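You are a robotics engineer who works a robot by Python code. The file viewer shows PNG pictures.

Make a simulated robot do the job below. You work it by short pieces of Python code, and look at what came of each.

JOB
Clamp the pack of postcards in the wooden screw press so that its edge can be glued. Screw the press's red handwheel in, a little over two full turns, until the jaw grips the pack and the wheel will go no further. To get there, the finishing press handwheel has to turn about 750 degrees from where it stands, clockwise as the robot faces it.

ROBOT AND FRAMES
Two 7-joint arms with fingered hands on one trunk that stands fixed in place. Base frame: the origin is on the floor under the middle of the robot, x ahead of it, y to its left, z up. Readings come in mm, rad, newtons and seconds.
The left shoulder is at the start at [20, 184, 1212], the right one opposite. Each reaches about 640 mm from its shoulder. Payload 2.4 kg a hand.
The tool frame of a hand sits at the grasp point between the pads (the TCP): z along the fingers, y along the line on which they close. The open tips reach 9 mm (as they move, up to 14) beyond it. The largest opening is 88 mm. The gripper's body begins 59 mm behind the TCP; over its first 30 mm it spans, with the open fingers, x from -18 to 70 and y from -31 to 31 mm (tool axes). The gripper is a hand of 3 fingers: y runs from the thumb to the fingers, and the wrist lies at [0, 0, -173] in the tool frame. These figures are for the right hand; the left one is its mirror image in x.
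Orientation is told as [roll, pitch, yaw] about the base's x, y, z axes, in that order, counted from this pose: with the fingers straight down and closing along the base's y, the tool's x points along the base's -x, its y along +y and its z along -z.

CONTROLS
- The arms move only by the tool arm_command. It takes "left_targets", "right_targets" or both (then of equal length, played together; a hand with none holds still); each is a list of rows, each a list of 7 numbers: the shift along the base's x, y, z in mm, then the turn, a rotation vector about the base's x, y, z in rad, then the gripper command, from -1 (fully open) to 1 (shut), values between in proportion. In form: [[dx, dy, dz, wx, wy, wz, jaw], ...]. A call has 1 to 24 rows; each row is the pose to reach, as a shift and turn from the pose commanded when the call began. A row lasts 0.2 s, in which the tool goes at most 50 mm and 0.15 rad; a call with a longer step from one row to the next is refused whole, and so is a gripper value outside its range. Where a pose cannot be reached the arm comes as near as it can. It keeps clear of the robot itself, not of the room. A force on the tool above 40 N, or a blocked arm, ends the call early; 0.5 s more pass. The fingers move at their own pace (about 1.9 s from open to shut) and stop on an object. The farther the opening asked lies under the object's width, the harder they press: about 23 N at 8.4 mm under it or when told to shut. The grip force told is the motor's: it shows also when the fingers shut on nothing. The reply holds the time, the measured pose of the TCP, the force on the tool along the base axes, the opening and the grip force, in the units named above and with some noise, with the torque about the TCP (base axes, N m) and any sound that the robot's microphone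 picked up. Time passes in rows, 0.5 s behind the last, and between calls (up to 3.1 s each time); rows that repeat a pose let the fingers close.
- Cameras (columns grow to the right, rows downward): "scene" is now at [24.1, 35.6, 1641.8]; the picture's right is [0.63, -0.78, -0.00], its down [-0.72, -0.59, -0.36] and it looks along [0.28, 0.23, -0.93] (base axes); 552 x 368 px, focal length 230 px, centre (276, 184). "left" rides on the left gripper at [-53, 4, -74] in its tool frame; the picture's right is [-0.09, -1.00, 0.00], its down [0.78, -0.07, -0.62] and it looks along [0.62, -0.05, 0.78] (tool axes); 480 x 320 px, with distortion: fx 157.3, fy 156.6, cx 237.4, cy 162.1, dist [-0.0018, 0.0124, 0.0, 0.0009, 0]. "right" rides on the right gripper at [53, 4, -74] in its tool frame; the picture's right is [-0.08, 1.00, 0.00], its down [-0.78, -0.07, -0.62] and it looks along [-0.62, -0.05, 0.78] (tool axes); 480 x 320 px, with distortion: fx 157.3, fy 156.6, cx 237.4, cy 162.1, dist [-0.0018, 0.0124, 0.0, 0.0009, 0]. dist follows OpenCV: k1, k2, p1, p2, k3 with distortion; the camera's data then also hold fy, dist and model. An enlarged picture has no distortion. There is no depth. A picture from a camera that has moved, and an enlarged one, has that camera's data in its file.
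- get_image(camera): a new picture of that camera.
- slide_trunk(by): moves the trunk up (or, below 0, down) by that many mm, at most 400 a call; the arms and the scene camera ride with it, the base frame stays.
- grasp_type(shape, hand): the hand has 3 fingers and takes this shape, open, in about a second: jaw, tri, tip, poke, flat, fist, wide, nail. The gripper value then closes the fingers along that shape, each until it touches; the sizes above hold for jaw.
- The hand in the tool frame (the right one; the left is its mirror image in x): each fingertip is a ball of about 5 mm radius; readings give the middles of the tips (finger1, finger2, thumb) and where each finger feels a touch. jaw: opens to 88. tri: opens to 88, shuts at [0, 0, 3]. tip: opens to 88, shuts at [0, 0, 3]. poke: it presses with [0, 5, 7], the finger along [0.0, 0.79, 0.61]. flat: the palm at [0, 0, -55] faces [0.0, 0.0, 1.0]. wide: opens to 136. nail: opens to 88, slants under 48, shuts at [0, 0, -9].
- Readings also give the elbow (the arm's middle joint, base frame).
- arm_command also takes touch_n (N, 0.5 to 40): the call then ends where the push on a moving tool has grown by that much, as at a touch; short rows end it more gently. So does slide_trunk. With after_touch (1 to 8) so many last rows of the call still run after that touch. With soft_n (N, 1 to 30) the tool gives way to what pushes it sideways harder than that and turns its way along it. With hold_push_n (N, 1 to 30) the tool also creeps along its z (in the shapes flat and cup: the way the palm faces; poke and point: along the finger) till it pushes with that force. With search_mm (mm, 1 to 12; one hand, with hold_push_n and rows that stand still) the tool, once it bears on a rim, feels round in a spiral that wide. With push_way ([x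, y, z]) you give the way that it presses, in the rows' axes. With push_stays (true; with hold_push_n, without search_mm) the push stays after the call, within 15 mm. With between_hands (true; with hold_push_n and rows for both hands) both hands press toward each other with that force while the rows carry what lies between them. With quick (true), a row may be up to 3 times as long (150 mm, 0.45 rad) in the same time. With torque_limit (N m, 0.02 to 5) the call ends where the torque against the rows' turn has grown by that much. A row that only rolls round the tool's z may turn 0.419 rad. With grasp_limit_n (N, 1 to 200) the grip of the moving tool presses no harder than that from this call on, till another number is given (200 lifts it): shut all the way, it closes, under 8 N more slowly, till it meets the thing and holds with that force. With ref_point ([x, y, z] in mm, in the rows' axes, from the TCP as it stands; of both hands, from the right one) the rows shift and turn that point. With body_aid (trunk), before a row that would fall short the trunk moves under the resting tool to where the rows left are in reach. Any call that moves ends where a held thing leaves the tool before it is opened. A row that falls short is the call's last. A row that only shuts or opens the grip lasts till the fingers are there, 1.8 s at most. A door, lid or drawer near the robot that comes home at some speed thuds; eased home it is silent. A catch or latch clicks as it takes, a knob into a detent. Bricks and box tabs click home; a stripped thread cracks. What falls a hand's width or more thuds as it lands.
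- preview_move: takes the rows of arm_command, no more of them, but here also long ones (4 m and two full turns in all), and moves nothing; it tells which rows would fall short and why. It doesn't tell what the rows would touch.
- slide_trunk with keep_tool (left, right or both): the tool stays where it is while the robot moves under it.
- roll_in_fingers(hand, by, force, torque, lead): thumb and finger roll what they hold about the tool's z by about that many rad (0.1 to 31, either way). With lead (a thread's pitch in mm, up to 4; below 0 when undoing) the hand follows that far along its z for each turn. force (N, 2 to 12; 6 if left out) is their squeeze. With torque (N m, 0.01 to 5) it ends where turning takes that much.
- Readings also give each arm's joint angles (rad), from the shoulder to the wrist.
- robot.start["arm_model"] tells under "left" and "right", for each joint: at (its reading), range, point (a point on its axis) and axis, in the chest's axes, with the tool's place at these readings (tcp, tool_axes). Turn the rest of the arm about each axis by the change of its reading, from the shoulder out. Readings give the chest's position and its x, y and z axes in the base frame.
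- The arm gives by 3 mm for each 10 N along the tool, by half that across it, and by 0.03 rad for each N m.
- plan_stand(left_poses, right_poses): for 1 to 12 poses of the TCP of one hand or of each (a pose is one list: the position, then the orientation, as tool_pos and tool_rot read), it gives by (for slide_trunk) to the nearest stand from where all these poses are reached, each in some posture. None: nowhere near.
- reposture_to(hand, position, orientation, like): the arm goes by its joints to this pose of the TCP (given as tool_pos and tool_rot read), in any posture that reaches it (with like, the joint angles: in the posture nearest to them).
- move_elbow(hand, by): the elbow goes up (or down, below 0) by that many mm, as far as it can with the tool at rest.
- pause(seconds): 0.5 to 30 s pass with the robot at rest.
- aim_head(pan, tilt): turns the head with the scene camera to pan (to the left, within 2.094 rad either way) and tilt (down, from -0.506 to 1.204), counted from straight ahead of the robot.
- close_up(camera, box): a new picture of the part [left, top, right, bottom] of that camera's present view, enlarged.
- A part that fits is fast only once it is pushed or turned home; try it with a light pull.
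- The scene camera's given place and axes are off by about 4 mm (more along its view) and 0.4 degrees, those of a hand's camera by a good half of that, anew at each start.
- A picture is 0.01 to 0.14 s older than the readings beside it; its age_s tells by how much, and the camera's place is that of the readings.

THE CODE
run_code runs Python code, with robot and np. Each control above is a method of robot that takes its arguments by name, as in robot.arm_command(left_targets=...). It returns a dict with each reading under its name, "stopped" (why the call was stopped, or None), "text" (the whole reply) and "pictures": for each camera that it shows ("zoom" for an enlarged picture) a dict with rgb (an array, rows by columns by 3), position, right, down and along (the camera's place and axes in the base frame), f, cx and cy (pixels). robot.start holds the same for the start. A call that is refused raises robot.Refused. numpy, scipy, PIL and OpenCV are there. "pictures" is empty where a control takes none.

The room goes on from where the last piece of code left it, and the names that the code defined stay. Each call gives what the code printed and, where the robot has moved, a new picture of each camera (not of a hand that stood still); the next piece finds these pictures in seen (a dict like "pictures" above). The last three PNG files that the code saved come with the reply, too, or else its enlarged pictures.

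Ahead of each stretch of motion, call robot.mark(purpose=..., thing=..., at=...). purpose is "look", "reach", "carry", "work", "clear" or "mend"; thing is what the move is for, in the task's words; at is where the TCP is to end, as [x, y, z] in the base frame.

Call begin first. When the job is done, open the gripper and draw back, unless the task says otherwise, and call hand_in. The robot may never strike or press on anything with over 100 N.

Request:
begin()

```text
The code runs in /workdir/runs/start0.
time_s: 0.0
left_tool_pos: [303.9, 118.6, 1090.4]
left_tool_rot: [0.0, 0.001, 0.001]
left_force: [-0.5, -0.8, -0.2]
left_wrist_torque: [0.02, -0.02, 0.0]
left_opening: 88.0
left_gripper_force: 0.1
left_shape: jaw
left_fingertips: [[-7.9, 48.7, 3.5], [7.1, 48.8, 3.8], [0.3, -50.2, 3.1]]
left_joint angles: [2.309, 0.548, 0.881, 1.984, 2.082, 1.143, -0.468]
left_elbow: [186.8, 288.3, 1345.1]
right_tool_pos: [309.8, -100.8, 1163.6]
right_tool_rot: [0.002, -0.001, 0.001]
right_force: [0.1, 0.3, 0.6]
right_wrist_torque: [-0.01, 0.0, -0.01]
right_opening: 88.0
right_gripper_force: 0.0
right_shape: jaw
right_fingertips: [[7.6, 48.7, 4.1], [-8.3, 48.7, 4.4], [0.3, -49.9, 3.2]]
right_joint angles: [2.721, 0.19, 0.532, 1.81, -0.415, -1.082, -0.929]
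right_elbow: [135.7, -214.3, 1423.6]
trunk travel left (down, up): [-425.0, 405.0]
chest position: [1.1, 1.5, 1211.3]
chest axes: [[1.0, 0.0002, -0.0002], [-0.0002, 1.0, 0.0], [0.0002, 0.0, 1.0]]
head pan, tilt: [0.682, 1.201]
at 0 s; pictures: scene, right, left
```

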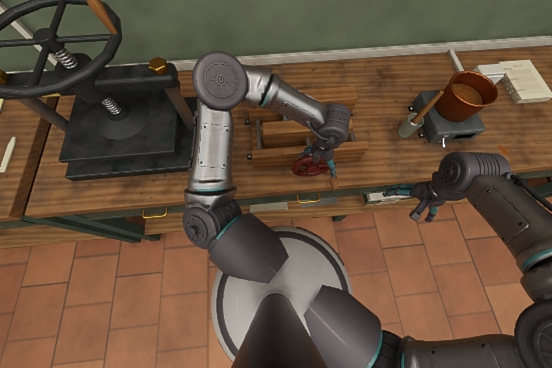

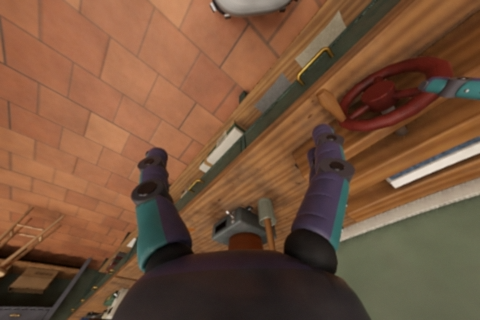

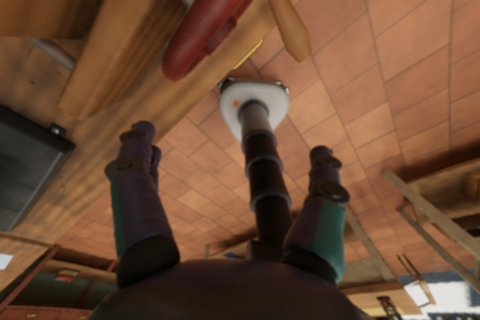

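```python
import json
print(robot.start.keys())
for c,p in robot.start['pictures'].items():
    print(c,{k:(v if k!='rgb' else v.shape) for k,v in p.items()})
print(robot.start['arm_model'])
a=robot.close_up(camera='scene',box=[230,90,380,190])
b=robot.close_up(camera='right',box=[300,30,480,150])
from PIL import Image
Image.fromarray(a['pictures']['zoom']['rgb']).save('a.png')
Image.fromarray(b['pictures']['zoom']['rgb']).save('b.png')
print({k:(v if k!='rgb' else v.shape) for k,v in a['pictures']['zoom'].items()})
print({k:(v if k!='rgb' else v.shape) for k,v in b['pictures']['zoom'].items()})
```

```text
dict_keys(['stopped', 'text', 'time_s', 'left_tool_pos', 'left_tool_rot', 'left_force', 'left_wrist_torque', 'left_opening', 'left_gripper_force', 'left_shape', 'left_fingertips', 'left_joint angles', 'left_elbow', 'right_tool_pos', 'right_tool_rot', 'right_force', 'right_wrist_torque', 'right_opening', 'right_gripper_force', 'right_shape', 'right_fingertips', 'right_joint angles', 'right_elbow', 'trunk travel left (down, up)', 'chest position', 'chest axes', 'head pan, tilt', 'pictures', 'arm_model'])
scene {'position': array([  24.1,   35.6, 1641.8]), 'right': array([ 6.308e-01, -7.759e-01, -1.000e-04]), 'down': array([-0.7233, -0.588 , -0.3622]), 'along': array([ 0.2809,  0.2285, -0.9321]), 'f': 229.6, 'cx': 276.0, 'cy': 184.0, 'age_s': 0.131, 'rgb': (368, 552, 3)}
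right {'position': array([ 255.5,  -98. , 1237.8]), 'right': array([8.490e-02, 9.964e-01, 9.000e-04]), 'down': array([ 0.781 , -0.0671,  0.6209]), 'along': array([ 0.6187, -0.052 , -0.7839]), 'f': 157.3, 'cx': 237.4, 'cy': 162.1, 'fy': 156.6, 'dist': array([-0.0018,  0.0124,  0.    ,  0.0009,  0.    ]), 'model': 'radial', 'age_s': 0.11, 'rgb': (320, 480, 3)}
left {'position': array([ 356.6,  122.2, 1165.8]), 'right': array([ 8.570e-02, -9.964e-01,  5.000e-04]), 'down': array([-0.7807, -0.0669,  0.6213]), 'along': array([-0.619 , -0.0536, -0.7836]), 'f': 157.3, 'cx': 237.4, 'cy': 162.1, 'fy': 156.6, 'dist': array([-0.0018,  0.0124,  0.    ,  0.0009,  0.    ]), 'model': 'radial', 'age_s': 0.109, 'rgb': (320, 480, 3)}
{'left': {'at': [2.30942, 0.54734, 0.88069, 1.98426, 2.0827, 1.14337, -0.46775], 'range': [[-1.15192, 2.96706], [-0.40143, 2.56563], [-2.56563, 2.56563], [0.03491, 2.51327], [-2.86234, 2.86234], [-2.00713, 2.00713], [-3.00197, 3.00197]], 'point': [[19.7, 123.1, 0.2], [19.7, 184.3, 0.2], [65.0, 221.6, 41.5], [189.7, 291.5, 132.6], [241.5, 239.7, 115.0], [303.2, 117.7, 52.7], [303.2, 117.7, -2.3]], 'axis': [[0.0, -1.0, 0.0], [-0.6734, 0.0, 0.7392], [-0.6313, -0.5204, -0.5751], [0.2745, 0.5436, -0.7932], [-0.4107, 0.8121, 0.4145], [0.8925, 0.4511, 0.0004], [-0.0004, -0.0001, 1.0]], 'slides': [False, False, False, False, False, False, False], 'tcp': [303.2, 117.8, -120.4], 'tool_axes': [[-1.0, -0.0002, -0.0004], [-0.0002, 1.0, 0.0001], [0.0004, 0.0001, -1.0]]}, 'right': {'at': [2.72062, 0.19007, 0.53163, 1.80991, -0.41486, -1.08193, -0.92921], 'range': [[-1.15192, 2.96706], [-0.40143, 2.56563], [-2.56563, 2.56563], [0.03491, 2.51327], [-2.86234, 2.86234], [-2.00713, 2.00713], [-3.00197, 3.00197]], 'point': [[19.7, -123.2, 0.2], [19.7, -184.4, 0.2], [48.5, -197.9,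 64.5], [137.3, -216.5, 207.7], [202.6, -180.9, 195.7], [308.8, -101.6, 125.2], [308.8, -101.6, 70.2]], 'axis': [[0.0, -1.0, 0.0], [0.9128, 0.0, -0.4085], [0.4011, -0.189, 0.8963], [-0.3962, 0.8464, 0.3558], [0.7074, 0.5285, -0.4693], [0.5985, -0.8011, 0.0001], [0.0003, 0.0001, -1.0]], 'slides': [False, False, False, False, False, False, False], 'tcp': [308.9, -101.6, -47.8], 'tool_axes': [[-1.0, 0.0, -0.0003], [0.0, 1.0, 0.0001], [0.0003, 0.0001, -1.0]]}}
{'position': array([  24.1,   35.6, 1641.8]), 'right': array([ 6.308e-01, -7.759e-01, -1.000e-04]), 'down': array([-0.7233, -0.588 , -0.3622]), 'along': array([ 0.2809,  0.2285, -0.9321]), 'f': 844.9, 'cx': 169.3, 'cy': 345.9, 'age_s': 0.131, 'rgb': (368, 552, 3)}
{'position': array([ 255.5,  -98. , 1237.8]), 'right': array([8.490e-02, 9.964e-01, 9.000e-04]), 'down': array([ 0.781 , -0.0671,  0.6209]), 'along': array([ 0.6187, -0.052 , -0.7839]), 'f': 419.2, 'cx': -148.6, 'cy': 350.5, 'age_s': 0.11, 'rgb': (320, 480, 3)}
at 0 s; pictures: a.png, b.png
```

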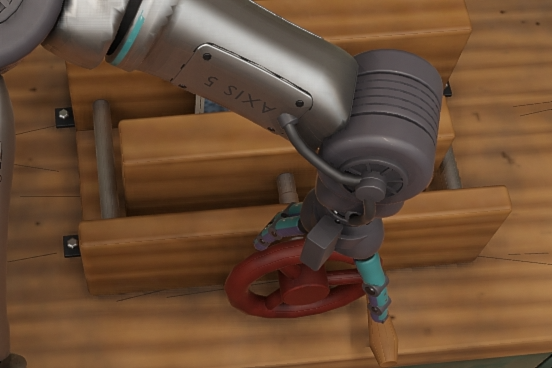

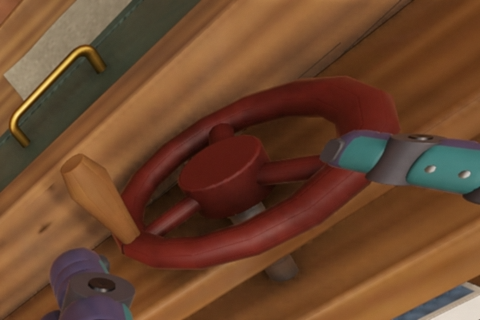

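```python
from PIL import Image
Z={}
def zoom(name,cam,box,scale=2):
    p=robot.close_up(camera=cam,box=box)['pictures']['zoom']
    Z[name]=p
    im=Image.fromarray(p['rgb']); im=im.resize((im.width*scale,im.height*scale),Image.LANCZOS); im.save(name+'.png')
    print(name,{k:(v if k!='rgb' else v.shape) for k,v in p.items()})
    return p
zoom('s1','scene',[270,135,362,196])
zoom('r1','right',[310,40,460,140])
zoom('l1','left',[140,0,340,133])
```

```text
s1 {'position': array([  24.1,   35.6, 1641.8]), 'right': array([ 6.308e-01, -7.759e-01, -1.000e-04]), 'down': array([-0.7233, -0.588 , -0.3622]), 'along': array([ 0.2809,  0.2285, -0.9321]), 'f': 1377.5, 'cx': 36.0, 'cy': 295.0, 'age_s': 0.131, 'rgb': (368, 552, 3)}
r1 {'position': array([ 255.5,  -98. , 1237.8]), 'right': array([8.490e-02, 9.964e-01, 9.000e-04]), 'down': array([ 0.781 , -0.0671,  0.6209]), 'along': array([ 0.6187, -0.052 , -0.7839]), 'f': 501.3, 'cx': -214.7, 'cy': 387.7, 'age_s': 0.11, 'rgb': (320, 480, 3)}
l1 {'position': array([ 356.6,  122.2, 1165.8]), 'right': array([ 8.570e-02, -9.964e-01,  5.000e-04]), 'down': array([-0.7807, -0.0669,  0.6213]), 'along': array([-0.619 , -0.0536, -0.7836]), 'f': 378.2, 'cx': 234.1, 'cy': 388.5, 'age_s': 0.109, 'rgb': (320, 480, 3)}
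at 0 s; pictures: s1.png, r1.png, l1.png
```

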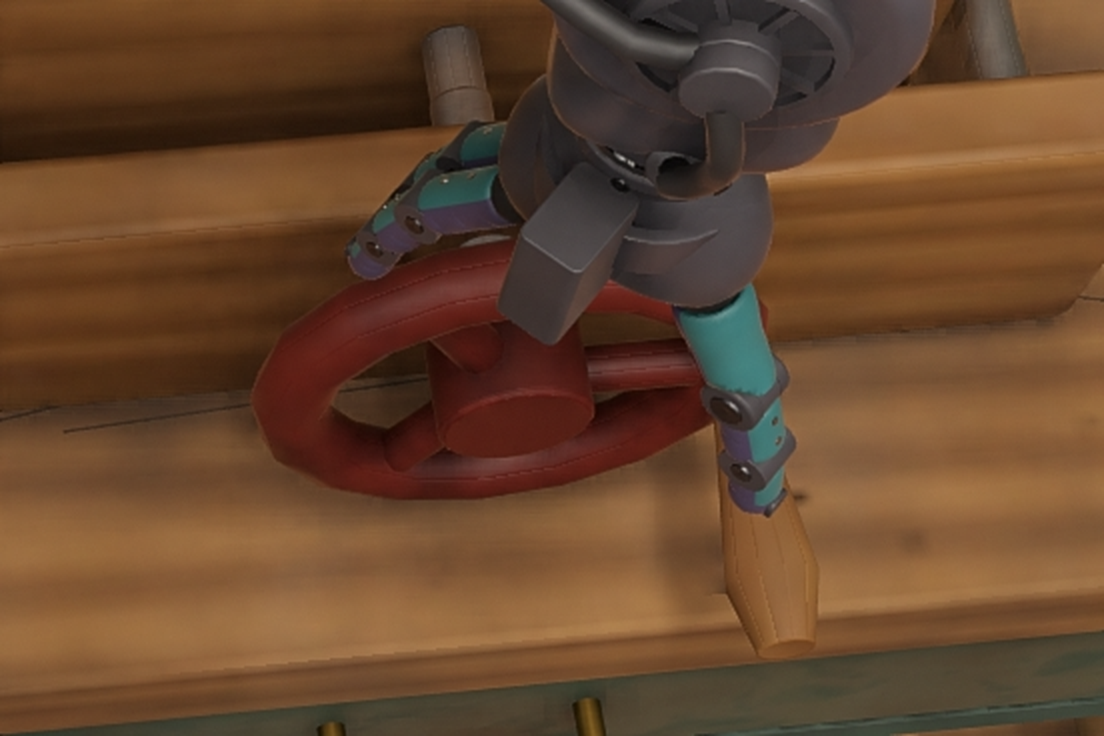

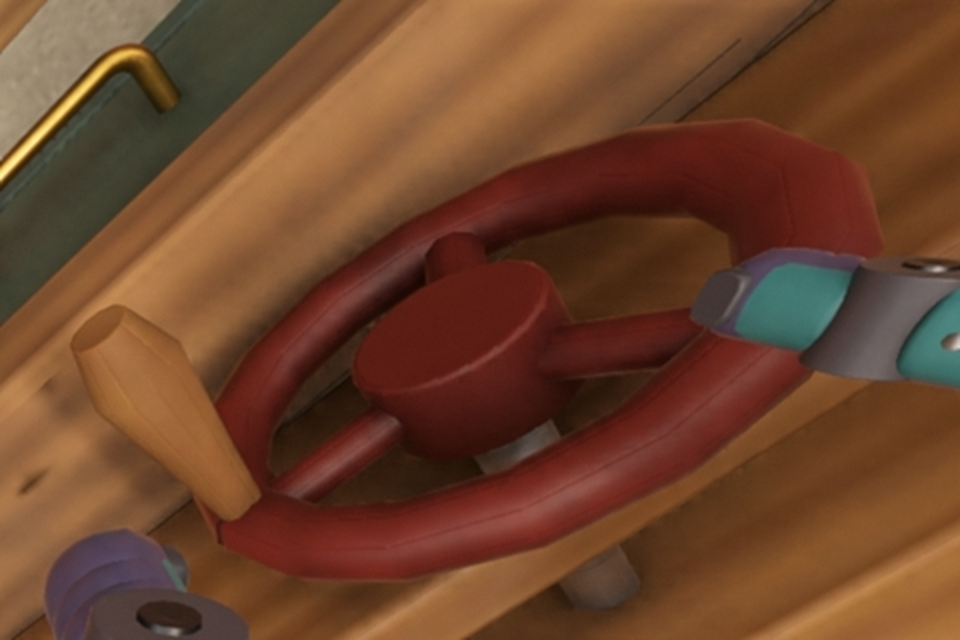

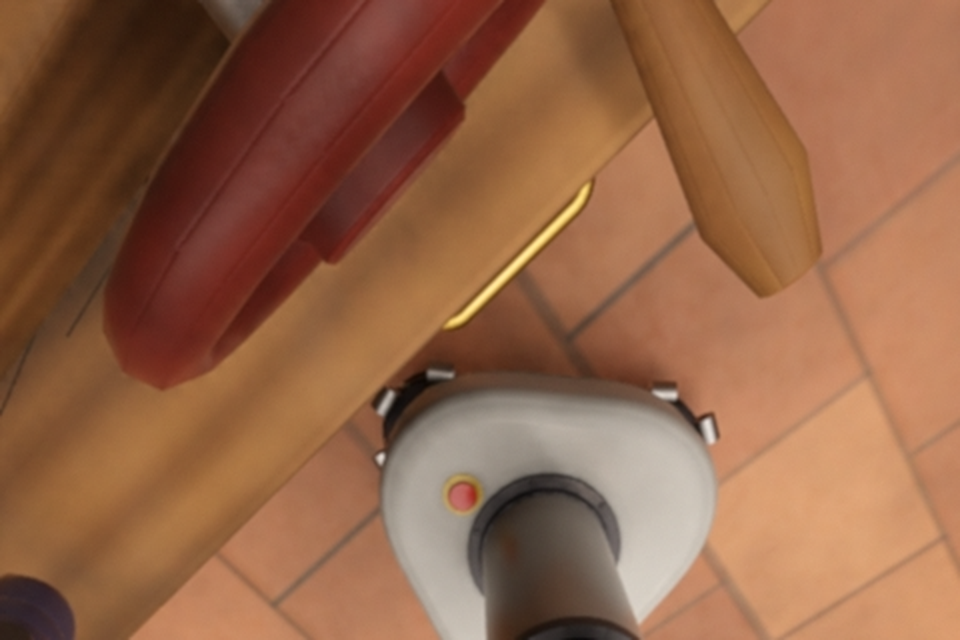

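```python
def ray(p,u,v,s=2):
    u=u/s;v=v/s
    d=np.array(p['along'])+np.array(p['right'])*(u-p['cx'])/p['f']+np.array(p['down'])*(v-p['cy'])/p['f']
    return np.array(p['position'],float),d/np.linalg.norm(d)
def tri(obs):
    A=np.zeros((3,3));b=np.zeros(3);R=[]
    for n,u,v in obs:
        o,d=ray(Z[n],u,v);M=np.eye(3)-np.outer(d,d);A+=M;b+=M@o;R.append((o,M))
    x=np.linalg.solve(A,b)
    return x.round(1),[round(float(np.linalg.norm(M@(x-o))),1) for o,M in R]
def proj(p,X,s=2):
    d=np.array(X,float)-p['position'];z=d@p['along']
    return np.array([(p['cx']+p['f']*(d@p['right'])/z)*s,(p['cy']+p['f']*(d@p['down'])/z)*s])
print('tip',tri([('s1',785,650),('r1',98,327),('l1',793,275)]))
print('tip rl',tri([('r1',98,327),('l1',793,275)]))
print('hub',tri([('s1',517,424),('r1',452,326),('l1',400,190)]))
print('hub',tri([('s1',517,424),('r1',452,326)]))
print('screw end',tri([('s1',450,40),('r1',607,592)]))
zoom('s2','scene',[235,100,375,193])
zoom('r2','right',[280,60,480,250])
zoom('l2','left',[0,0,240,160])
```

```text
tip (array([343.6,  43.2, 942.2]), [3.5, 1.3, 2.8])
tip rl (array([343.7,  41.2, 943. ]), [1.0, 1.0])
hub (array([352. , 140.1, 941.7]), [2.1, 0.8, 2.4])
hub (array([352.6, 142.4, 939.4]), [0.5, 0.5])
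screw end (array([442.5, 231.2, 939.6]), [0.4, 0.4])
s2 {'position': array([  24.1,   35.6, 1641.8]), 'right': array([ 6.308e-01, -7.759e-01, -1.000e-04]), 'down': array([-0.7233, -0.588 , -0.3622]), 'along': array([ 0.2809,  0.2285, -0.9321]), 'f': 905.2, 'cx': 161.7, 'cy': 331.9, 'age_s': 0.131, 'rgb': (368, 552, 3)}
r2 {'position': array([ 255.5,  -98. , 1237.8]), 'right': array([8.490e-02, 9.964e-01, 9.000e-04]), 'down': array([ 0.781 , -0.0671,  0.6209]), 'along': array([ 0.6187, -0.052 , -0.7839]), 'f': 264.4, 'cx': 71.9, 'cy': 171.8, 'age_s': 0.11, 'rgb': (320, 480, 3)}
l2 {'position': array([ 356.6,  122.2, 1165.8]), 'right': array([ 8.570e-02, -9.964e-01,  5.000e-04]), 'down': array([-0.7807, -0.0669,  0.6213]), 'along': array([-0.619 , -0.0536, -0.7836]), 'f': 316.7, 'cx': 465.8, 'cy': 324.0, 'age_s': 0.109, 'rgb': (320, 480, 3)}
at 0 s; pictures: s2.png, r2.png, l2.png
```

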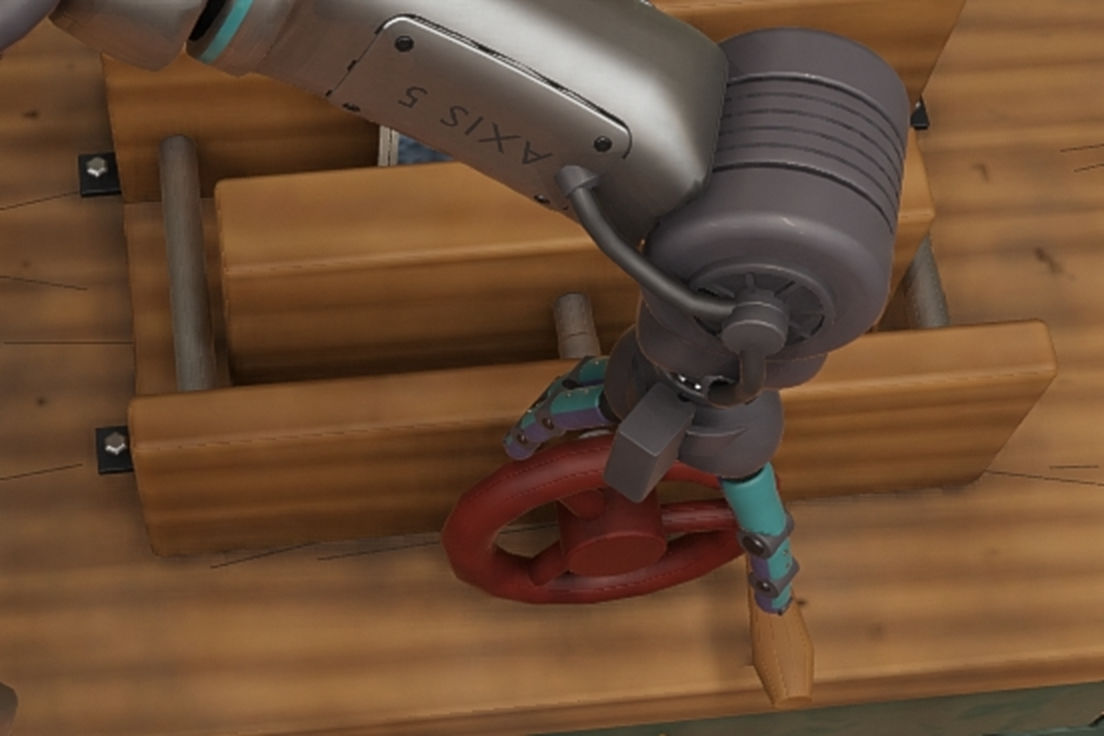

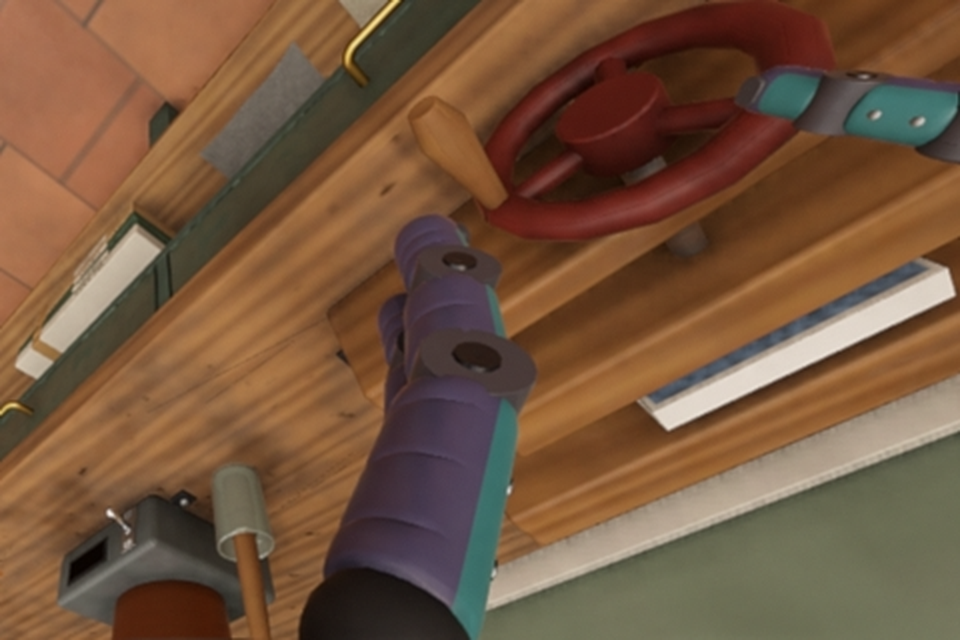

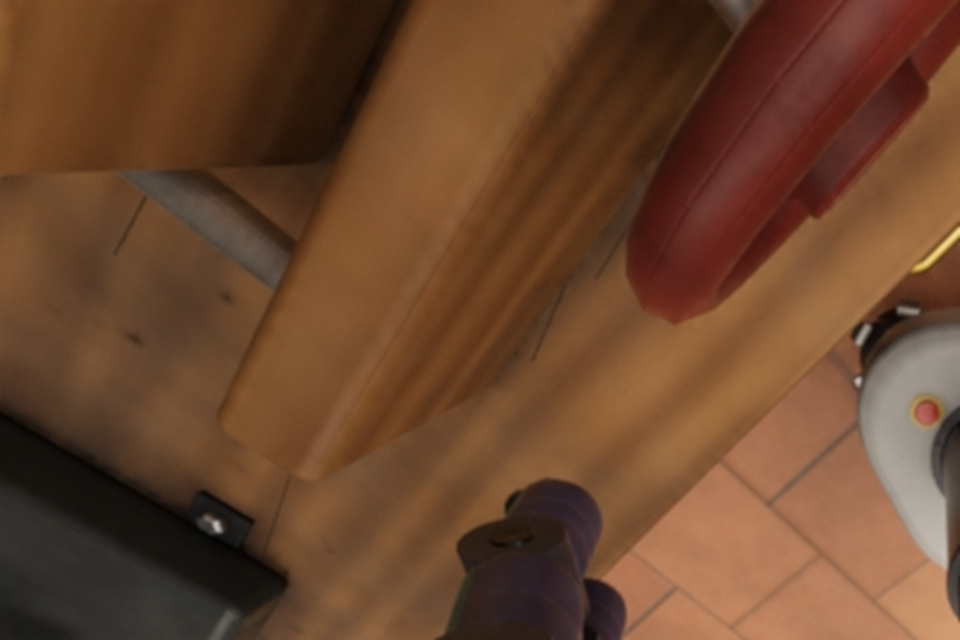

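```python
def onz(n,u,v,z):
    o,d=ray(Z[n],u,v);return o+d*(z-o[2])/d[2]
def hdir(n,a,b,z=1000):
    A=onz(n,*a,z);B=onz(n,*b,z);d=B-A;return np.degrees(np.arctan2(d[1],d[0])),A.round(1),B.round(1)
print(hdir('s2',(133,398),(1047,321)))
print(hdir('s2',(133,450),(1057,372)))
print(hdir('s2',(160,557),(975,484),850))
print(hdir('s2',(220,182),(460,163)))
print(hdir('l2',(220,415),(410,0)))
print(hdir('r2',(668,430),(955,294)))
print('cheek corner back-left',tri([('s2',131,400),('l2',220,418)]))
print('cheek corner front-left',tri([('s2',133,450),('l2',310,480)]))
print('bolt',tri([('s2',114,443),('l2',211,521)]))
print('cheek bottom right',tri([('s2',978,482),('r2',328,312)]))
print('pack corner',tri([('s2',380,128),('r2',945,265)]))
```

```text
(np.float64(-45.39717468758896), array([ 258.3,  325.1, 1000. ]), array([ 522. ,   57.7, 1000. ]))
(np.float64(-45.45012860784051), array([ 240.6,  309.5, 1000. ]), array([ 503.8,   42.1, 1000. ]))
(np.float64(-45.2565981700214), array([255.9, 325.3, 850. ]), array([536.4,  42.3, 850. ]))
(np.float64(-45.47106657297853), array([ 360. ,  365.3, 1000. ]), array([ 431.9,  292.2, 1000. ]))
(np.float64(-44.34524772103045), array([ 286.5,  300.7, 1000. ]), array([ 369.3,  219.8, 1000. ]))
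(np.float64(135.55814768316242), array([ 545.3,  224.7, 1000. ]), array([ 446.6,  321.4, 1000. ]))
cheek corner back-left (array([270.1, 341.3, 963.3]), [0.4, 0.4])
cheek corner front-left (array([251.7, 323.4, 964.6]), [1.3, 1.3])
bolt (array([246.1, 327.6, 988.8]), [5.9, 5.9])
cheek bottom right (array([535.8,  41.7, 854.6]), [0.5, 0.5])
pack corner (array([442.8, 341.9, 974.6]), [2.1, 2.1])
at 0 s; pictures: none, as the robot has not moved
```

```python
import cv2
ang=np.radians(45.0)
a=np.array([np.cos(ang),np.sin(ang),0]); rt=np.array([np.sin(ang),-np.cos(ang),0]); up=np.array([0,0,1.])
H=np.array([352.3,141.0,941.0])
def loc(X): d=np.array(X)-H; return np.array([d@a,d@rt,d@up]).round(1)
print('tip',loc([343.7,41.8,942.7]))
print('cheek front',loc([251.7,323.4,964.6]),loc([535.8,41.7,854.6]))
for uv in [(170,733),(600,692),(1100,650)]: print('bench edge',loc(onz('s2',*uv,853)))
for uv in [(600,165),(300,480)]: print('bench edge l1',loc(onz('l1',*uv,853)))
def on_axial(n,u,v,s):
    o,d=ray(Z[n],u,v);return loc(o+d*(s-(o-H)@a)/(d@a))
# handle outline at its own height
for n,pts in {'l1':[(610,0),(715,0),(700,237),(807,152),(762,297),(822,255)],'r1':[(222,518),(260,495),(97,410),(180,340),(72,347),(122,306)],'s1':[(725,590),(818,572),(758,655),(815,645),(718,440)]}.items():
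    print(n,[loc(onz(n,*p,942.5)).tolist() for p in pts])
def overlay(n,R=64,r=11,s0=20,Rh=64.5,ph=np.radians(1.5)):
    im=cv2.resize(Z[n]['rgb'],None,fx=2,fy=2,interpolation=cv2.INTER_CUBIC).copy()
    def circ(c,rad,col):
        P=np.array([proj(Z[n],c+rad*(np.cos(t)*rt+np.sin(t)*up)) for t in np.linspace(0,2*np.pi,80)])
        cv2.polylines(im,[np.round(P).astype(np.int32)],False,col,1,cv2.LINE_AA)
    circ(H,20,(0,255,0))
    circ(H+a*s0,R+r,(255,255,0));circ(H+a*s0,R-r,(255,255,0));circ(H+a*(s0-r),R,(0,255,255));circ(H+a*(s0+r),R,(0,255,255))
    c=H+Rh*(np.cos(ph)*rt+np.sin(ph)*up)
    for s,rad in [(-76,7),(-56,12),(0,6)]: circ(c+a*s,rad,(0,255,0))
    Image.fromarray(im).save('o_'+n+'.png')
for n in ['s1','r1','l1']: overlay(n,s0=14)
```

```text
tip [-76.2  64.1   1.7]
cheek front [  57.8 -200.1   23.6] [ 59.5 200.  -86.4]
bench edge [ -28.5 -200.   -88. ]
bench edge [-29.    0.2 -88. ]
bench edge [-32.2 236.7 -88. ]
bench edge l1 [-35.3  50.8 -88. ]
bench edge l1 [-39.8 -96.8 -88. ]
l1 [[-7.2, 57.5, 1.5], [-21.3, 74.2, 1.5], [-54.9, 51.8, 1.5], [-56.5, 78.3, 1.5], [-75.7, 57.6, 1.5], [-77.2, 72.8, 1.5]]
r1 [[3.1, 69.7, 1.5], [4.9, 58.4, 1.5], [-56.7, 76.4, 1.5], [-56.2, 50.7, 1.5], [-77.7, 71.2, 1.5], [-76.6, 56.3, 1.5]]
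s1 [[-54.6, 47.1, 1.5], [-52.0, 73.4, 1.5], [-74.1, 52.4, 1.5], [-72.8, 68.3, 1.5], [-10.3, 53.6, 1.5]]
at 0 s; pictures: o_s1.png, o_r1.png, o_l1.png
```

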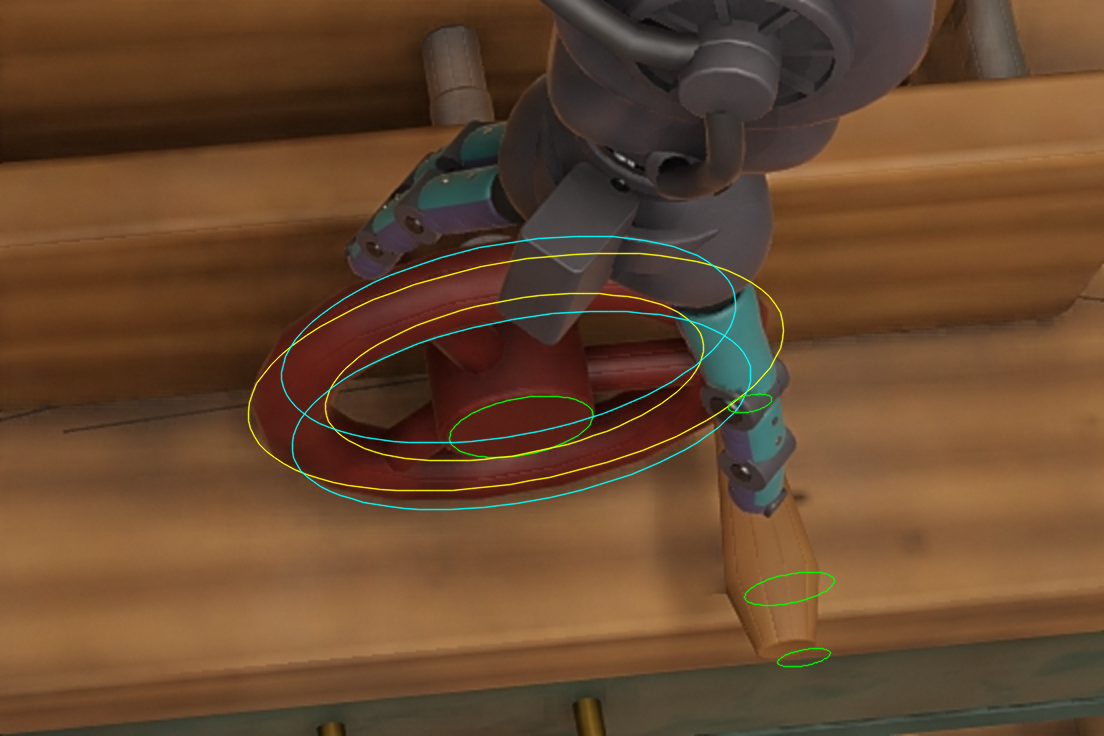

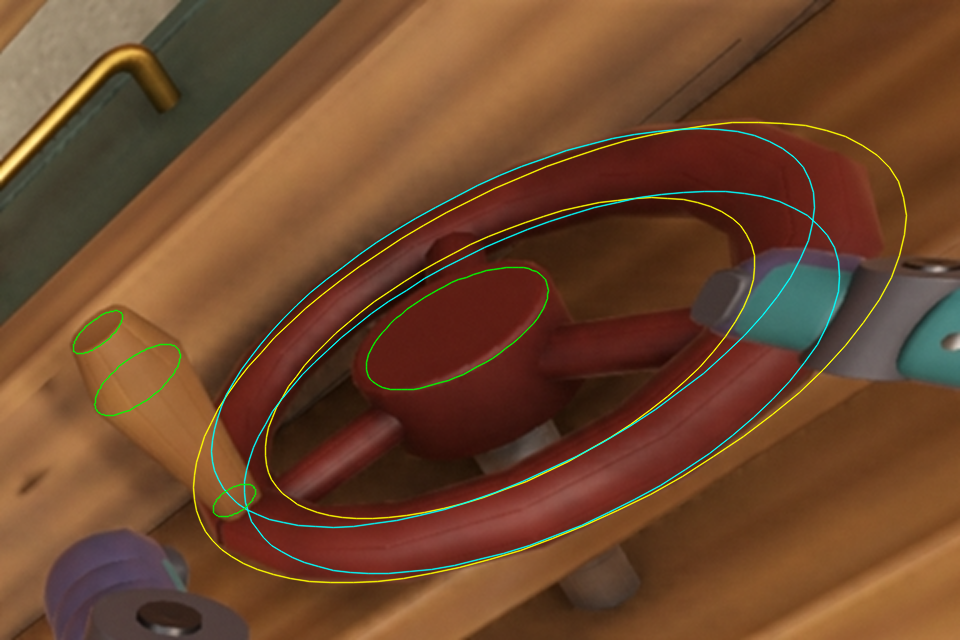

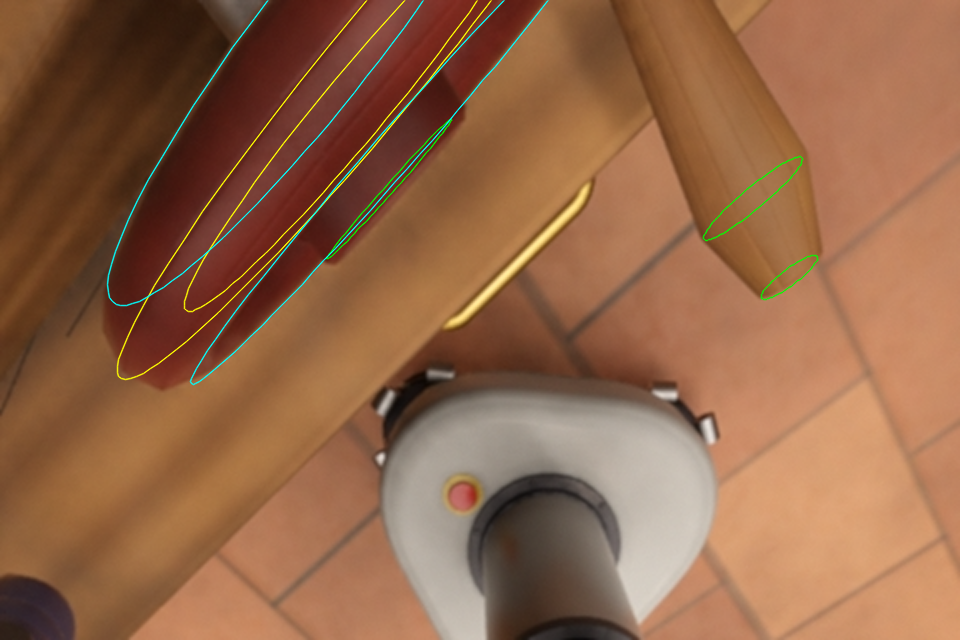

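```python
from scipy.spatial.transform import Rotation as Rot, Slerp
print('drawer pull bend',loc(tri([('r1',135,55),('l1',450,325)])[0]),tri([('r1',135,55),('l1',450,325)]))
R0=np.diag([-1.,1,-1])
def Rof(rpy): return Rot.from_euler('xyz',rpy).as_matrix()@R0
def rpyof(R): return Rot.from_matrix(R@R0.T).as_euler('xyz')
def W(s,l,z): return H+a*s+rt*l+up*z
st=robot.start
cmdP=np.array(st['right_tool_pos'],float); cmdR=Rof([0,0,0])
Rg=np.column_stack([-up,-rt,a]); print(np.linalg.det(Rg),rpyof(Rg))
def rows_to(Ps,Rs,jaws):
    return [[*(np.array(P)-cmdP),*Rot.from_matrix(R@cmdR.T).as_rotvec(),float(j)] for P,R,j in zip(Ps,Rs,jaws)]
def bez(P,t):
    P=[np.array(p,float) for p in P]
    while len(P)>1: P=[(1-t)*p+t*q for p,q in zip(P[:-1],P[1:])]
    return P[0]
N=18
u=np.arange(1,N+1)/N
e=0.55*u+0.45*(3*u**2-2*u**3)
pre=W(-108,63.5,1.7)
Ps=[bez([cmdP,W(-200,110,120),W(-170,63.5,5),pre],t) for t in e]
sl=Slerp([0,1],Rot.from_matrix([cmdR,Rg]))
Rs=[sl(min(1,t/0.95)).as_matrix() for t in e]
jaws=-1+0.7*e
rows=rows_to(Ps,Rs,jaws)
print(np.round(np.linalg.norm(np.diff([cmdP]+Ps,axis=0),axis=1)))
print([round(Rot.from_matrix(A@B.T).magnitude(),3) for A,B in zip(Rs,[cmdR]+Rs[:-1])])
print(robot.preview_move(right_targets=rows)['text'])
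# the whole way, coarse, with one turn of the crank
def crankP(deg,s=-45,Rh=63.3,ph0=1.5):
    t=np.radians(ph0-deg);return W(s,Rh*np.cos(t),Rh*np.sin(t))
P2=Ps[1::2]+[crankP(d) for d in range(0,390,30)]
R2=Rs[1::2]+[Rg]*13
r=robot.preview_move(right_targets=rows_to(P2,R2,[0]*len(P2)));print(r)
```

```text
drawer pull bend [ -48.1  -27.4 -199.6] (array([298.9, 126.4, 741.4]), [1.0, 1.0])
solution.py:74: UserWarning: Gimbal lock detected. Setting third angle to zero since it is not possible to uniquely determine all angles.
1.0 [ 0.78539816 -1.57079633  0.        ]
[11. 14. 16. 18. 19. 20. 21. 20. 20. 19. 17. 16. 14. 12. 10.  9.  8.  6.]
[0.063, 0.076, 0.088, 0.098, 0.106, 0.113, 0.118, 0.121, 0.123, 0.123, 0.121, 0.118, 0.113, 0.106, 0.098, 0.088, 0.048, 0.0]
right hand would fall short: row 9 (row 9: joint 2, 4 at its end (1 is at the shoulder); short by 19.0 mm and 0.122 rad; another posture of the arm reaches the last pose; with body_aid the robot looks for a place from which the rows are in reach)
right fingertips at the last pose, as now bent (base frame): [[288.0, 56.0, 935.0], [288.0, 56.0, 951.0], [358.0, -14.0, 943.0]]
{'stopped': None, 'text': 'right hand would fall short: row 5 (row 5: joint 2, 4 at its end (1 is at the shoulder); short by 38.0 mm and 0.244 rad; another posture of the arm reaches the last pose; with body_aid the robot looks for a place from which the rows are in reach)\nright fingertips at the last pose, as now bent (base frame): [[333.0, 101.0, 935.0], [333.0, 101.0, 951.0], [402.0, 30.0, 943.0]]', 'right hand would fall short': 'row 5 (row 5: joint 2, 4 at its end (1 is at the shoulder); short by 38.0 mm and 0.244 rad; another posture of the arm reaches the last pose; with body_aid the robot looks for a place from which the rows are in reach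)', 'right fingertips at the last pose, as now bent (base frame)': [[333.0, 101.0, 935.0], [333.0, 101.0, 951.0], [402.0, 30.0, 943.0]], 'pictures': {}}
at 0 s; pictures: scene
```

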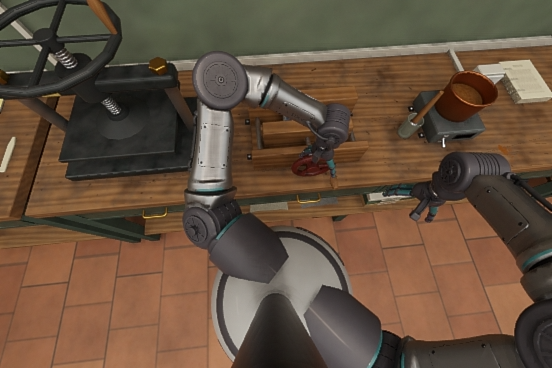

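```python
import warnings; warnings.filterwarnings('ignore')
from scipy.optimize import least_squares
AM=st['arm_model']; chest=np.array(st['chest position'],float)
def fk(hand,q,ch=None):
    m=AM[hand];R=np.eye(3);t=np.zeros(3);pts=[]
    for i in range(7):
        p=np.array(m['point'][i]);ax=np.array(m['axis'][i]);ax=ax/np.linalg.norm(ax)
        pts.append(R@p+t)
        Ri=Rot.from_rotvec(ax*(q[i]-m['at'][i])).as_matrix()
        t=R@(p-Ri@p)+t;R=R@Ri
    c=chest if ch is None else ch
    return R@np.array(m['tcp'])+t+c,R@np.array(m['tool_axes']).T,np.array(pts)+c
def ik(hand,P,R,q0,ch=None,w=1.0):
    lo,hi=np.array(AM[hand]['range']).T
    def f(q):
        p,r,_=fk(hand,q,ch)
        return np.r_[p-P,200*Rot.from_matrix(r@R.T).as_rotvec(),w*(q-q0)]
    s=least_squares(f,np.clip(q0,lo+1e-3,hi-1e-3),bounds=(lo,hi))
    return s.x,np.linalg.norm(s.fun[:6])
def track(hand,Ps,Rs,q,ch=None,show=1):
    for i,(P,R) in enumerate(zip(Ps,Rs)):
        q,err=ik(hand,P,R,q,ch)
        if show and i%show==show-1:
            pts=fk(hand,q,ch)[2];print(i+1,q.round(2),round(err,1),'elbow',pts[3].round(),'wrist',pts[5].round(),round(np.linalg.norm(pts[5]-pts[1])))
    return q
q0=np.array(st['right_joint angles'])
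def path(Rg,pitchdelay=1.0,c1=(-170,125,110),c2=(-150,70,0),pre=pre,N=18):
    u=np.arange(1,N+1)/N
    e=0.55*u+0.45*(3*u**2-2*u**3)
    Ps=[bez([cmdP,W(*c1),W(*c2),pre],t) for t in e]
    sl=Slerp([0,1],Rot.from_matrix([cmdR,Rg]))
    Rs=[sl(t**pitchdelay).as_matrix() for t in e]
    return Ps,Rs,-1+0.7*e
Ps,Rs,jaws=path(Rg,1.3)
q=track('right',Ps,Rs,q0)
print('crank');track('right',[crankP(d) for d in range(0,390,30)],[Rg]*13,q)
print(robot.preview_move(right_targets=rows_to(Ps,Rs,jaws))['text'])
```

```text
1 [ 2.71  0.18  0.53  1.85 -0.43 -1.01 -0.92] 0.0 elbow [ 141. -213. 1418.] wrist [ 308.  -99. 1325.] 320
2 [ 2.7   0.17  0.52  1.9  -0.46 -0.91 -0.9 ] 0.0 elbow [ 144. -211. 1416.] wrist [ 303.  -97. 1311.] 311
3 [ 2.68  0.15  0.51  1.96 -0.49 -0.78 -0.88] 0.0 elbow [ 147. -207. 1415.] wrist [ 295.  -95. 1294.] 300
4 [ 2.67  0.12  0.49  2.04 -0.53 -0.62 -0.85] 0.0 elbow [ 149. -199. 1414.] wrist [ 286.  -93. 1274.] 287
5 [ 2.67  0.06  0.45  2.11 -0.58 -0.42 -0.81] 0.0 elbow [ 152. -185. 1414.] wrist [ 274.  -92. 1253.] 272
6 [ 2.66 -0.05  0.39  2.19 -0.6  -0.18 -0.78] 0.0 elbow [ 153. -160. 1411.] wrist [ 261.  -92. 1229.] 258
7 [ 2.64 -0.21  0.32  2.26 -0.56  0.11 -0.78] 0.0 elbow [ 154. -125. 1403.] wrist [ 247.  -92. 1204.] 244
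8 [ 2.59 -0.37  0.27  2.32 -0.46  0.4  -0.83] 0.0 elbow [ 158.  -89. 1386.] wrist [ 233.  -92. 1176.] 233
9 [ 2.47 -0.4   0.27  2.35 -0.24  0.63 -1.08] 0.0 elbow [ 176.  -83. 1366.] wrist [ 219.  -93. 1148.] 227
10 [ 2.32 -0.4   0.26  2.35 -0.13  0.88 -1.26] 0.0 elbow [ 198.  -83. 1341.] wrist [ 207.  -95. 1119.] 226
11 [ 2.16 -0.4   0.24  2.33 -0.1   1.11 -1.37] 0.0 elbow [ 216.  -84. 1311.] wrist [ 197.  -96. 1090.] 231
12 [ 2.   -0.4   0.2   2.28 -0.12  1.3  -1.46] 0.0 elbow [ 230.  -84. 1280.] wrist [ 189.  -98. 1062.] 241
13 [ 1.87 -0.4   0.16  2.2  -0.17  1.47 -1.53] 0.0 elbow [ 237.  -85. 1250.] wrist [ 185. -100. 1035.] 255
14 [ 1.75 -0.4   0.12  2.12 -0.22  1.59 -1.59] 0.0 elbow [ 241.  -87. 1224.] wrist [ 184. -101. 1010.] 272
15 [ 1.65 -0.4   0.07  2.02 -0.27  1.68 -1.63] 0.0 elbow [ 242.  -88. 1203.] wrist [ 185. -102.  988.] 289
16 [ 1.57 -0.4   0.04  1.93 -0.32  1.76 -1.66] 0.0 elbow [ 241.  -89. 1185.] wrist [ 188. -102.  970.] 305
17 [ 1.51 -0.4   0.    1.85 -0.37  1.81 -1.69] 0.0 elbow [ 239.  -89. 1172.] wrist [ 193. -103.  954.] 320
18 [ 1.46 -0.4  -0.03  1.77 -0.4   1.84 -1.7 ] 0.0 elbow [ 237.  -90. 1161.] wrist [ 199. -103.  943.] 332
crank
1 [ 1.47 -0.4   0.07  1.51 -0.39  1.56 -1.69] 0.0 elbow [ 236.  -88. 1163.] wrist [243. -58. 943.] 370
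2 [ 1.31 -0.4   0.04  1.34 -0.4   1.53 -1.7 ] 0.0 elbow [ 227.  -89. 1130.] wrist [237. -52. 911.] 393
3 [ 1.18 -0.4   0.06  1.21 -0.43  1.49 -1.76] 0.0 elbow [ 214.  -88. 1103.] wrist [222. -37. 887.] 409
4 [ 1.09 -0.4   0.15  1.15 -0.47  1.46 -1.87] 0.0 elbow [ 203.  -86. 1088.] wrist [199. -14. 878.] 414
5 [ 1.08 -0.4   0.28  1.2  -0.51  1.46 -2.01] 0.0 elbow [ 201.  -83. 1087.] wrist [177.   8. 885.] 409
6 [ 1.13 -0.4   0.4   1.34 -0.51  1.49 -2.14] 0.0 elbow [ 207.  -80. 1098.] wrist [160.  25. 908.] 393
7 [ 1.25 -0.4   0.49  1.51 -0.46  1.53 -2.22] 0.0 elbow [ 218.  -78. 1122.] wrist [153.  32. 939.] 371
8 [ 1.39 -0.36  0.56  1.67 -0.43  1.56 -2.25] 0.0 elbow [ 232.  -85. 1150.] wrist [159.  26. 971.] 347
9 [ 1.51 -0.29  0.59  1.79 -0.43  1.55 -2.23] 0.0 elbow [ 244. -100. 1175.] wrist [175.  10. 995.] 329
10 [ 1.58 -0.21  0.56  1.84 -0.48  1.51 -2.18] 0.0 elbow [ 252. -119. 1191.] wrist [ 197.  -12. 1004.] 321
11 [ 1.58 -0.15  0.5   1.79 -0.55  1.47 -2.09] 0.0 elbow [ 256. -135. 1192.] wrist [220. -35. 997.] 328
12 [ 1.52 -0.12  0.43  1.68 -0.62  1.43 -2.01] 0.0 elbow [ 255. -143. 1175.] wrist [236. -51. 974.] 347
13 [ 1.4  -0.13  0.38  1.51 -0.67  1.41 -1.95] 0.0 elbow [ 249. -143. 1148.] wrist [243. -58. 943.] 370
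every row is in reach
right fingertips at the last pose, as now bent (base frame): [[288.0, 56.0, 935.0], [288.0, 56.0, 951.0], [358.0, -14.0, 943.0]]
at 0 s; pictures: scene
```

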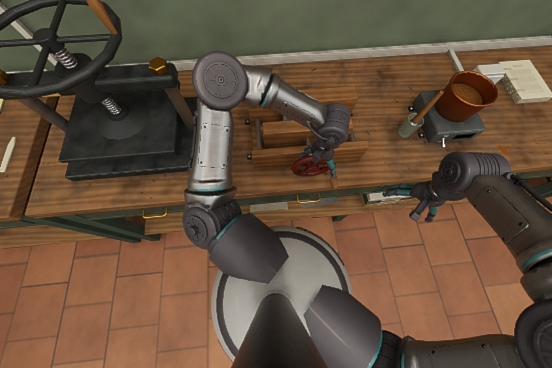

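```python
def ikm(hand,P,R,q0,ch=None,wm=3.0):
    lo,hi=np.array(AM[hand]['range']).T;mid=(lo+hi)/2;hw=(hi-lo)/2
    def f(q):
        p,r,_=fk(hand,q,ch)
        return np.r_[p-P,200*Rot.from_matrix(r@R.T).as_rotvec(),wm*((q-mid)/hw)**2,0.5*(q-q0)]
    s=least_squares(f,np.clip(q0,lo+1e-3,hi-1e-3),bounds=(lo,hi))
    return s.x,np.linalg.norm(s.fun[:6])
def trackm(hand,Ps,Rs,q,show=1):
    for i,(P,R) in enumerate(zip(Ps,Rs)):
        q,err=ikm(hand,P,R,q)
        if show and i%show==show-1:
            pts=fk(hand,q)[2];print(i+1,q.round(2),round(err,1),'elbow',pts[3].round(),'wrist',pts[5].round())
    return q
q=trackm('right',Ps,Rs,q0,2)
print('crank');trackm('right',[crankP(d) for d in range(0,390,30)],[Rg]*13,q,2)
ql=np.array(st['left_joint angles']);LP=np.array(st['left_tool_pos'],float)
for pit in (0,30):
    RL=Rof([0,-np.radians(90-pit),np.pi/4]);sl=Slerp([0,1],Rot.from_matrix([R0,RL]))
    tt=np.linspace(0,1,13)[1:]
    print('left',pit);q=trackm('left',[LP+(pre-LP)*t for t in tt],[sl(t).as_matrix() for t in tt],ql,4)
    trackm('left',[crankP(d) for d in range(0,390,30)],[RL]*13,q,3)
P2=Ps[1::2]+[crankP(d) for d in range(0,390,30)]
R2=Rs[1::2]+[Rg]*13
print(robot.preview_move(right_targets=rows_to(P2,R2,[0]*len(P2)))['text'])
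```

```text
2 [ 2.31  0.53  1.07  1.9  -1.03 -1.29 -0.45] 0.0 elbow [ 190. -284. 1349.] wrist [ 303.  -97. 1311.]
4 [ 2.23  0.55  1.07  2.04 -1.25 -1.13 -0.32] 0.0 elbow [ 199. -289. 1334.] wrist [ 286.  -93. 1274.]
6 [ 2.13  0.56  1.04  2.19 -1.62 -0.98 -0.09] 0.0 elbow [ 210. -291. 1314.] wrist [ 261.  -92. 1229.]
8 [ 1.93  0.57  1.03  2.32 -2.18 -0.98  0.19] 0.1 elbow [ 226. -292. 1273.] wrist [ 233.  -92. 1176.]
10 [ 1.58  0.6   1.08  2.35 -2.74 -1.11  0.27] 0.1 elbow [ 231. -299. 1202.] wrist [ 207.  -94. 1119.]
12 [ 0.02  0.35  2.57  2.26 -2.86 -1.07 -1.27] 17.6 elbow [  47. -251.  982.] wrist [ 203. -114. 1064.]
14 [-0.12  0.31  2.57  2.1  -2.86 -0.59 -1.52] 10.4 elbow [  15. -242.  978.] wrist [ 191. -109. 1008.]
16 [-0.15  0.27  2.55  1.93 -2.64 -0.25 -1.89] 0.1 elbow [   8. -232.  976.] wrist [ 188. -103.  970.]
18 [ 0.94  0.52  1.1   1.77 -1.25  0.97 -2.46] 0.0 elbow [ 191. -282. 1073.] wrist [ 199. -103.  943.]
crank
2 [ 0.97  0.21  1.01  1.34 -1.19  0.98 -2.24] 0.0 elbow [ 210. -210. 1065.] wrist [238. -53. 911.]
4 [ 0.75  0.07  1.11  1.15 -1.3   0.97 -2.29] 0.0 elbow [ 176. -177. 1028.] wrist [199. -14. 878.]
6 [ 0.74  0.01  1.12  1.34 -1.14  1.03 -2.57] 0.0 elbow [ 174. -162. 1027.] wrist [160.  25. 908.]
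8 [ 1.    0.02  1.03  1.67 -0.84  1.21 -2.72] 0.1 elbow [ 215. -164. 1071.] wrist [159.  26. 971.]
10 [ 1.28  0.12  0.93  1.84 -0.74  1.23 -2.58] 0.0 elbow [ 246. -191. 1127.] wrist [ 197.  -12. 1004.]
12 [ 1.24  0.24  0.89  1.68 -0.92  1.09 -2.38] 0.0 elbow [ 240. -219. 1120.] wrist [236. -51. 974.]
left 0
4 [2.09 0.26 0.97 2.2  1.34 1.3  0.55] 0.0 elbow [ 233.  226. 1317.] wrist [ 232.   44. 1190.]
8 [ 1.74 -0.23  0.84  1.9   1.1   1.8   1.1 ] 0.1 elbow [ 249.  113. 1232.] wrist [ 192.  -35. 1076.]
12 [ 1.2  -0.4   0.67  1.13  0.73  2.01  1.05] 44.1 elbow [ 213.   77. 1115.] wrist [217. -77. 954.]
3 [ 0.91 -0.29  0.69  0.84  0.43  2.01  1.  ] 0.1 elbow [ 186.  101. 1058.] wrist [222. -37. 887.]
6 [ 1.23 -0.4   0.23  1.51  1.16  2.01  1.67] 0.2 elbow [ 217.   87. 1114.] wrist [160.  25. 908.]
9 [ 1.64 -0.4   0.44  1.87  1.28  2.01  1.66] 6.2 elbow [ 238.   82. 1202.] wrist [178.  13. 999.]
12 [ 1.43 -0.4   0.53  1.32  0.99  2.01  1.19] 6.1 elbow [ 231.   80. 1159.] wrist [238. -48. 977.]
left 30
4 [2.07 0.36 1.01 2.13 1.49 1.23 0.38] 0.0 elbow [ 231.  249. 1311.] wrist [ 257.   56. 1203.]
8 [ 1.85 -0.03  0.94  1.96  1.23  1.5   0.96] 0.0 elbow [ 254.  157. 1262.] wrist [ 225.  -15. 1123.]
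12 [ 1.42 -0.32  0.89  1.44  1.02  1.88  1.14] 0.1 elbow [ 236.   90. 1163.] wrist [ 215.  -86. 1029.]
3 [ 1.29 -0.11  0.8   1.43  0.8   1.76  1.13] 0.0 elbow [ 242.  140. 1128.] wrist [238. -20. 974.]
6 [ 1.48 -0.06  0.58  1.94  0.94  1.79  1.55] 0.1 elbow [ 256.  156. 1168.] wrist [176.  41. 995.]
9 [ 1.85 -0.09  0.71  2.14  1.19  1.72  1.5 ] 0.1 elbow [ 254.  147. 1258.] wrist [ 191.   27. 1082.]
12 [ 1.65 -0.17  0.82  1.63  1.1   1.73  1.14] 0.1 elbow [ 254.  127. 1213.] wrist [ 253.  -35. 1061.]
every row is in reach
right fingertips at the last pose, as now bent (base frame): [[333.0, 101.0, 935.0], [333.0, 101.0, 951.0], [402.0, 30.0, 943.0]]
at 0 s; pictures: scene
```

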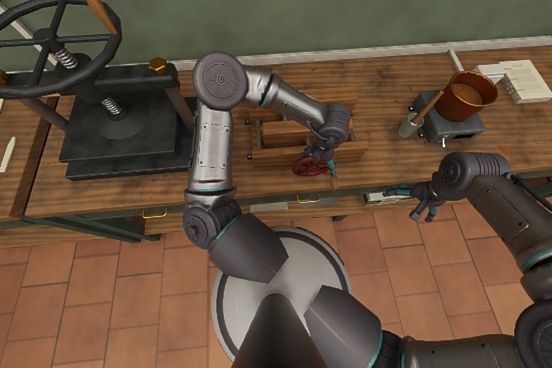

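```python
from scipy.interpolate import CubicSpline
G=W(-49,63.8,1.8)
ctrl=[cmdP,W(-160,128,110),W(-150,85,10),W(-150,63.8,1.8),W(-115,63.8,1.8),G]
tt=np.linspace(0,1,600);C=np.array([bez(ctrl,t) for t in tt]);L=np.r_[0,np.cumsum(np.linalg.norm(np.diff(C,axis=0),axis=1))]
N=22;u=np.arange(1,N+1)/N
v=np.minimum(1,np.minimum((np.arange(N)+1)/3.0,(N-np.arange(N))/8.0+0.1));e=np.cumsum(v)/v.sum()
Ps=[np.array([np.interp(x*L[-1],L,C[:,k]) for k in range(3)]) for x in e]
sl=Slerp([0,1],Rot.from_matrix([cmdR,Rg]))
w=np.array([.25,.45,.6,.75,.85,.95,1,1,1,1,1,1,1,1,.9,.7,.45,.2,0,0,0,0]);er=np.clip(np.cumsum(w)/w.sum(),0,1)
Rs=[sl(t).as_matrix() for t in er]
jaws=-1+0.75*er
for P,R,Rp,j in zip(Ps,Rs,[cmdR]+Rs[:-1],jaws): print(loc(P),round(Rot.from_matrix(R@Rp.T).magnitude(),3),round(np.linalg.norm(P-173*R[:,2]-[20,-184,1212])),round(j,2))
rows=rows_to(Ps,Rs,jaws)
print(robot.preview_move(right_targets=rows)['text'])
```

```text
[-199.1  140.3  217.1] 0.03 321 -0.99
[-195.2  138.8  206.1] 0.055 311 -0.96
[-189.8  136.1  189.6] 0.073 298 -0.93
[-184.8  132.9  173. ] 0.091 281 -0.89
[-180.   129.3  156.4] 0.104 264 -0.85
[-175.6  125.2  139.9] 0.116 246 -0.8
[-171.4  120.7  123.4] 0.122 230 -0.74
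[-167.3  115.7  107. ] 0.122 217 -0.69
[-163.4  110.2   90.7] 0.122 211 -0.64
[-159.5  104.2   74.6] 0.122 211 -0.58
[-155.4   97.7   58.8] 0.122 218 -0.53
[-150.7   90.7   43.3] 0.122 232 -0.48
[-144.8   83.1   28.6] 0.122 252 -0.42
[-135.8   75.3   15.7] 0.122 276 -0.37
[-122.1   69.     6.9] 0.11 302 -0.32
[-105.7   65.7    3.3] 0.085 323 -0.28
[-90.8  64.4   2.2] 0.055 340 -0.26
[-78.1  64.    1.9] 0.024 351 -0.25
[-67.5  63.8   1.8] 0.0 357 -0.25
[-59.1  63.8   1.8] 0.0 362 -0.25
[-53.   63.8   1.8] 0.0 366 -0.25
[-49.   63.8   1.8] 0.0 369 -0.25
every row is in reach
right fingertips at the last pose, as now bent (base frame): [[330.0, 98.0, 935.0], [330.0, 98.0, 951.0], [400.0, 27.0, 943.0]]
at 0 s; pictures: scene
```

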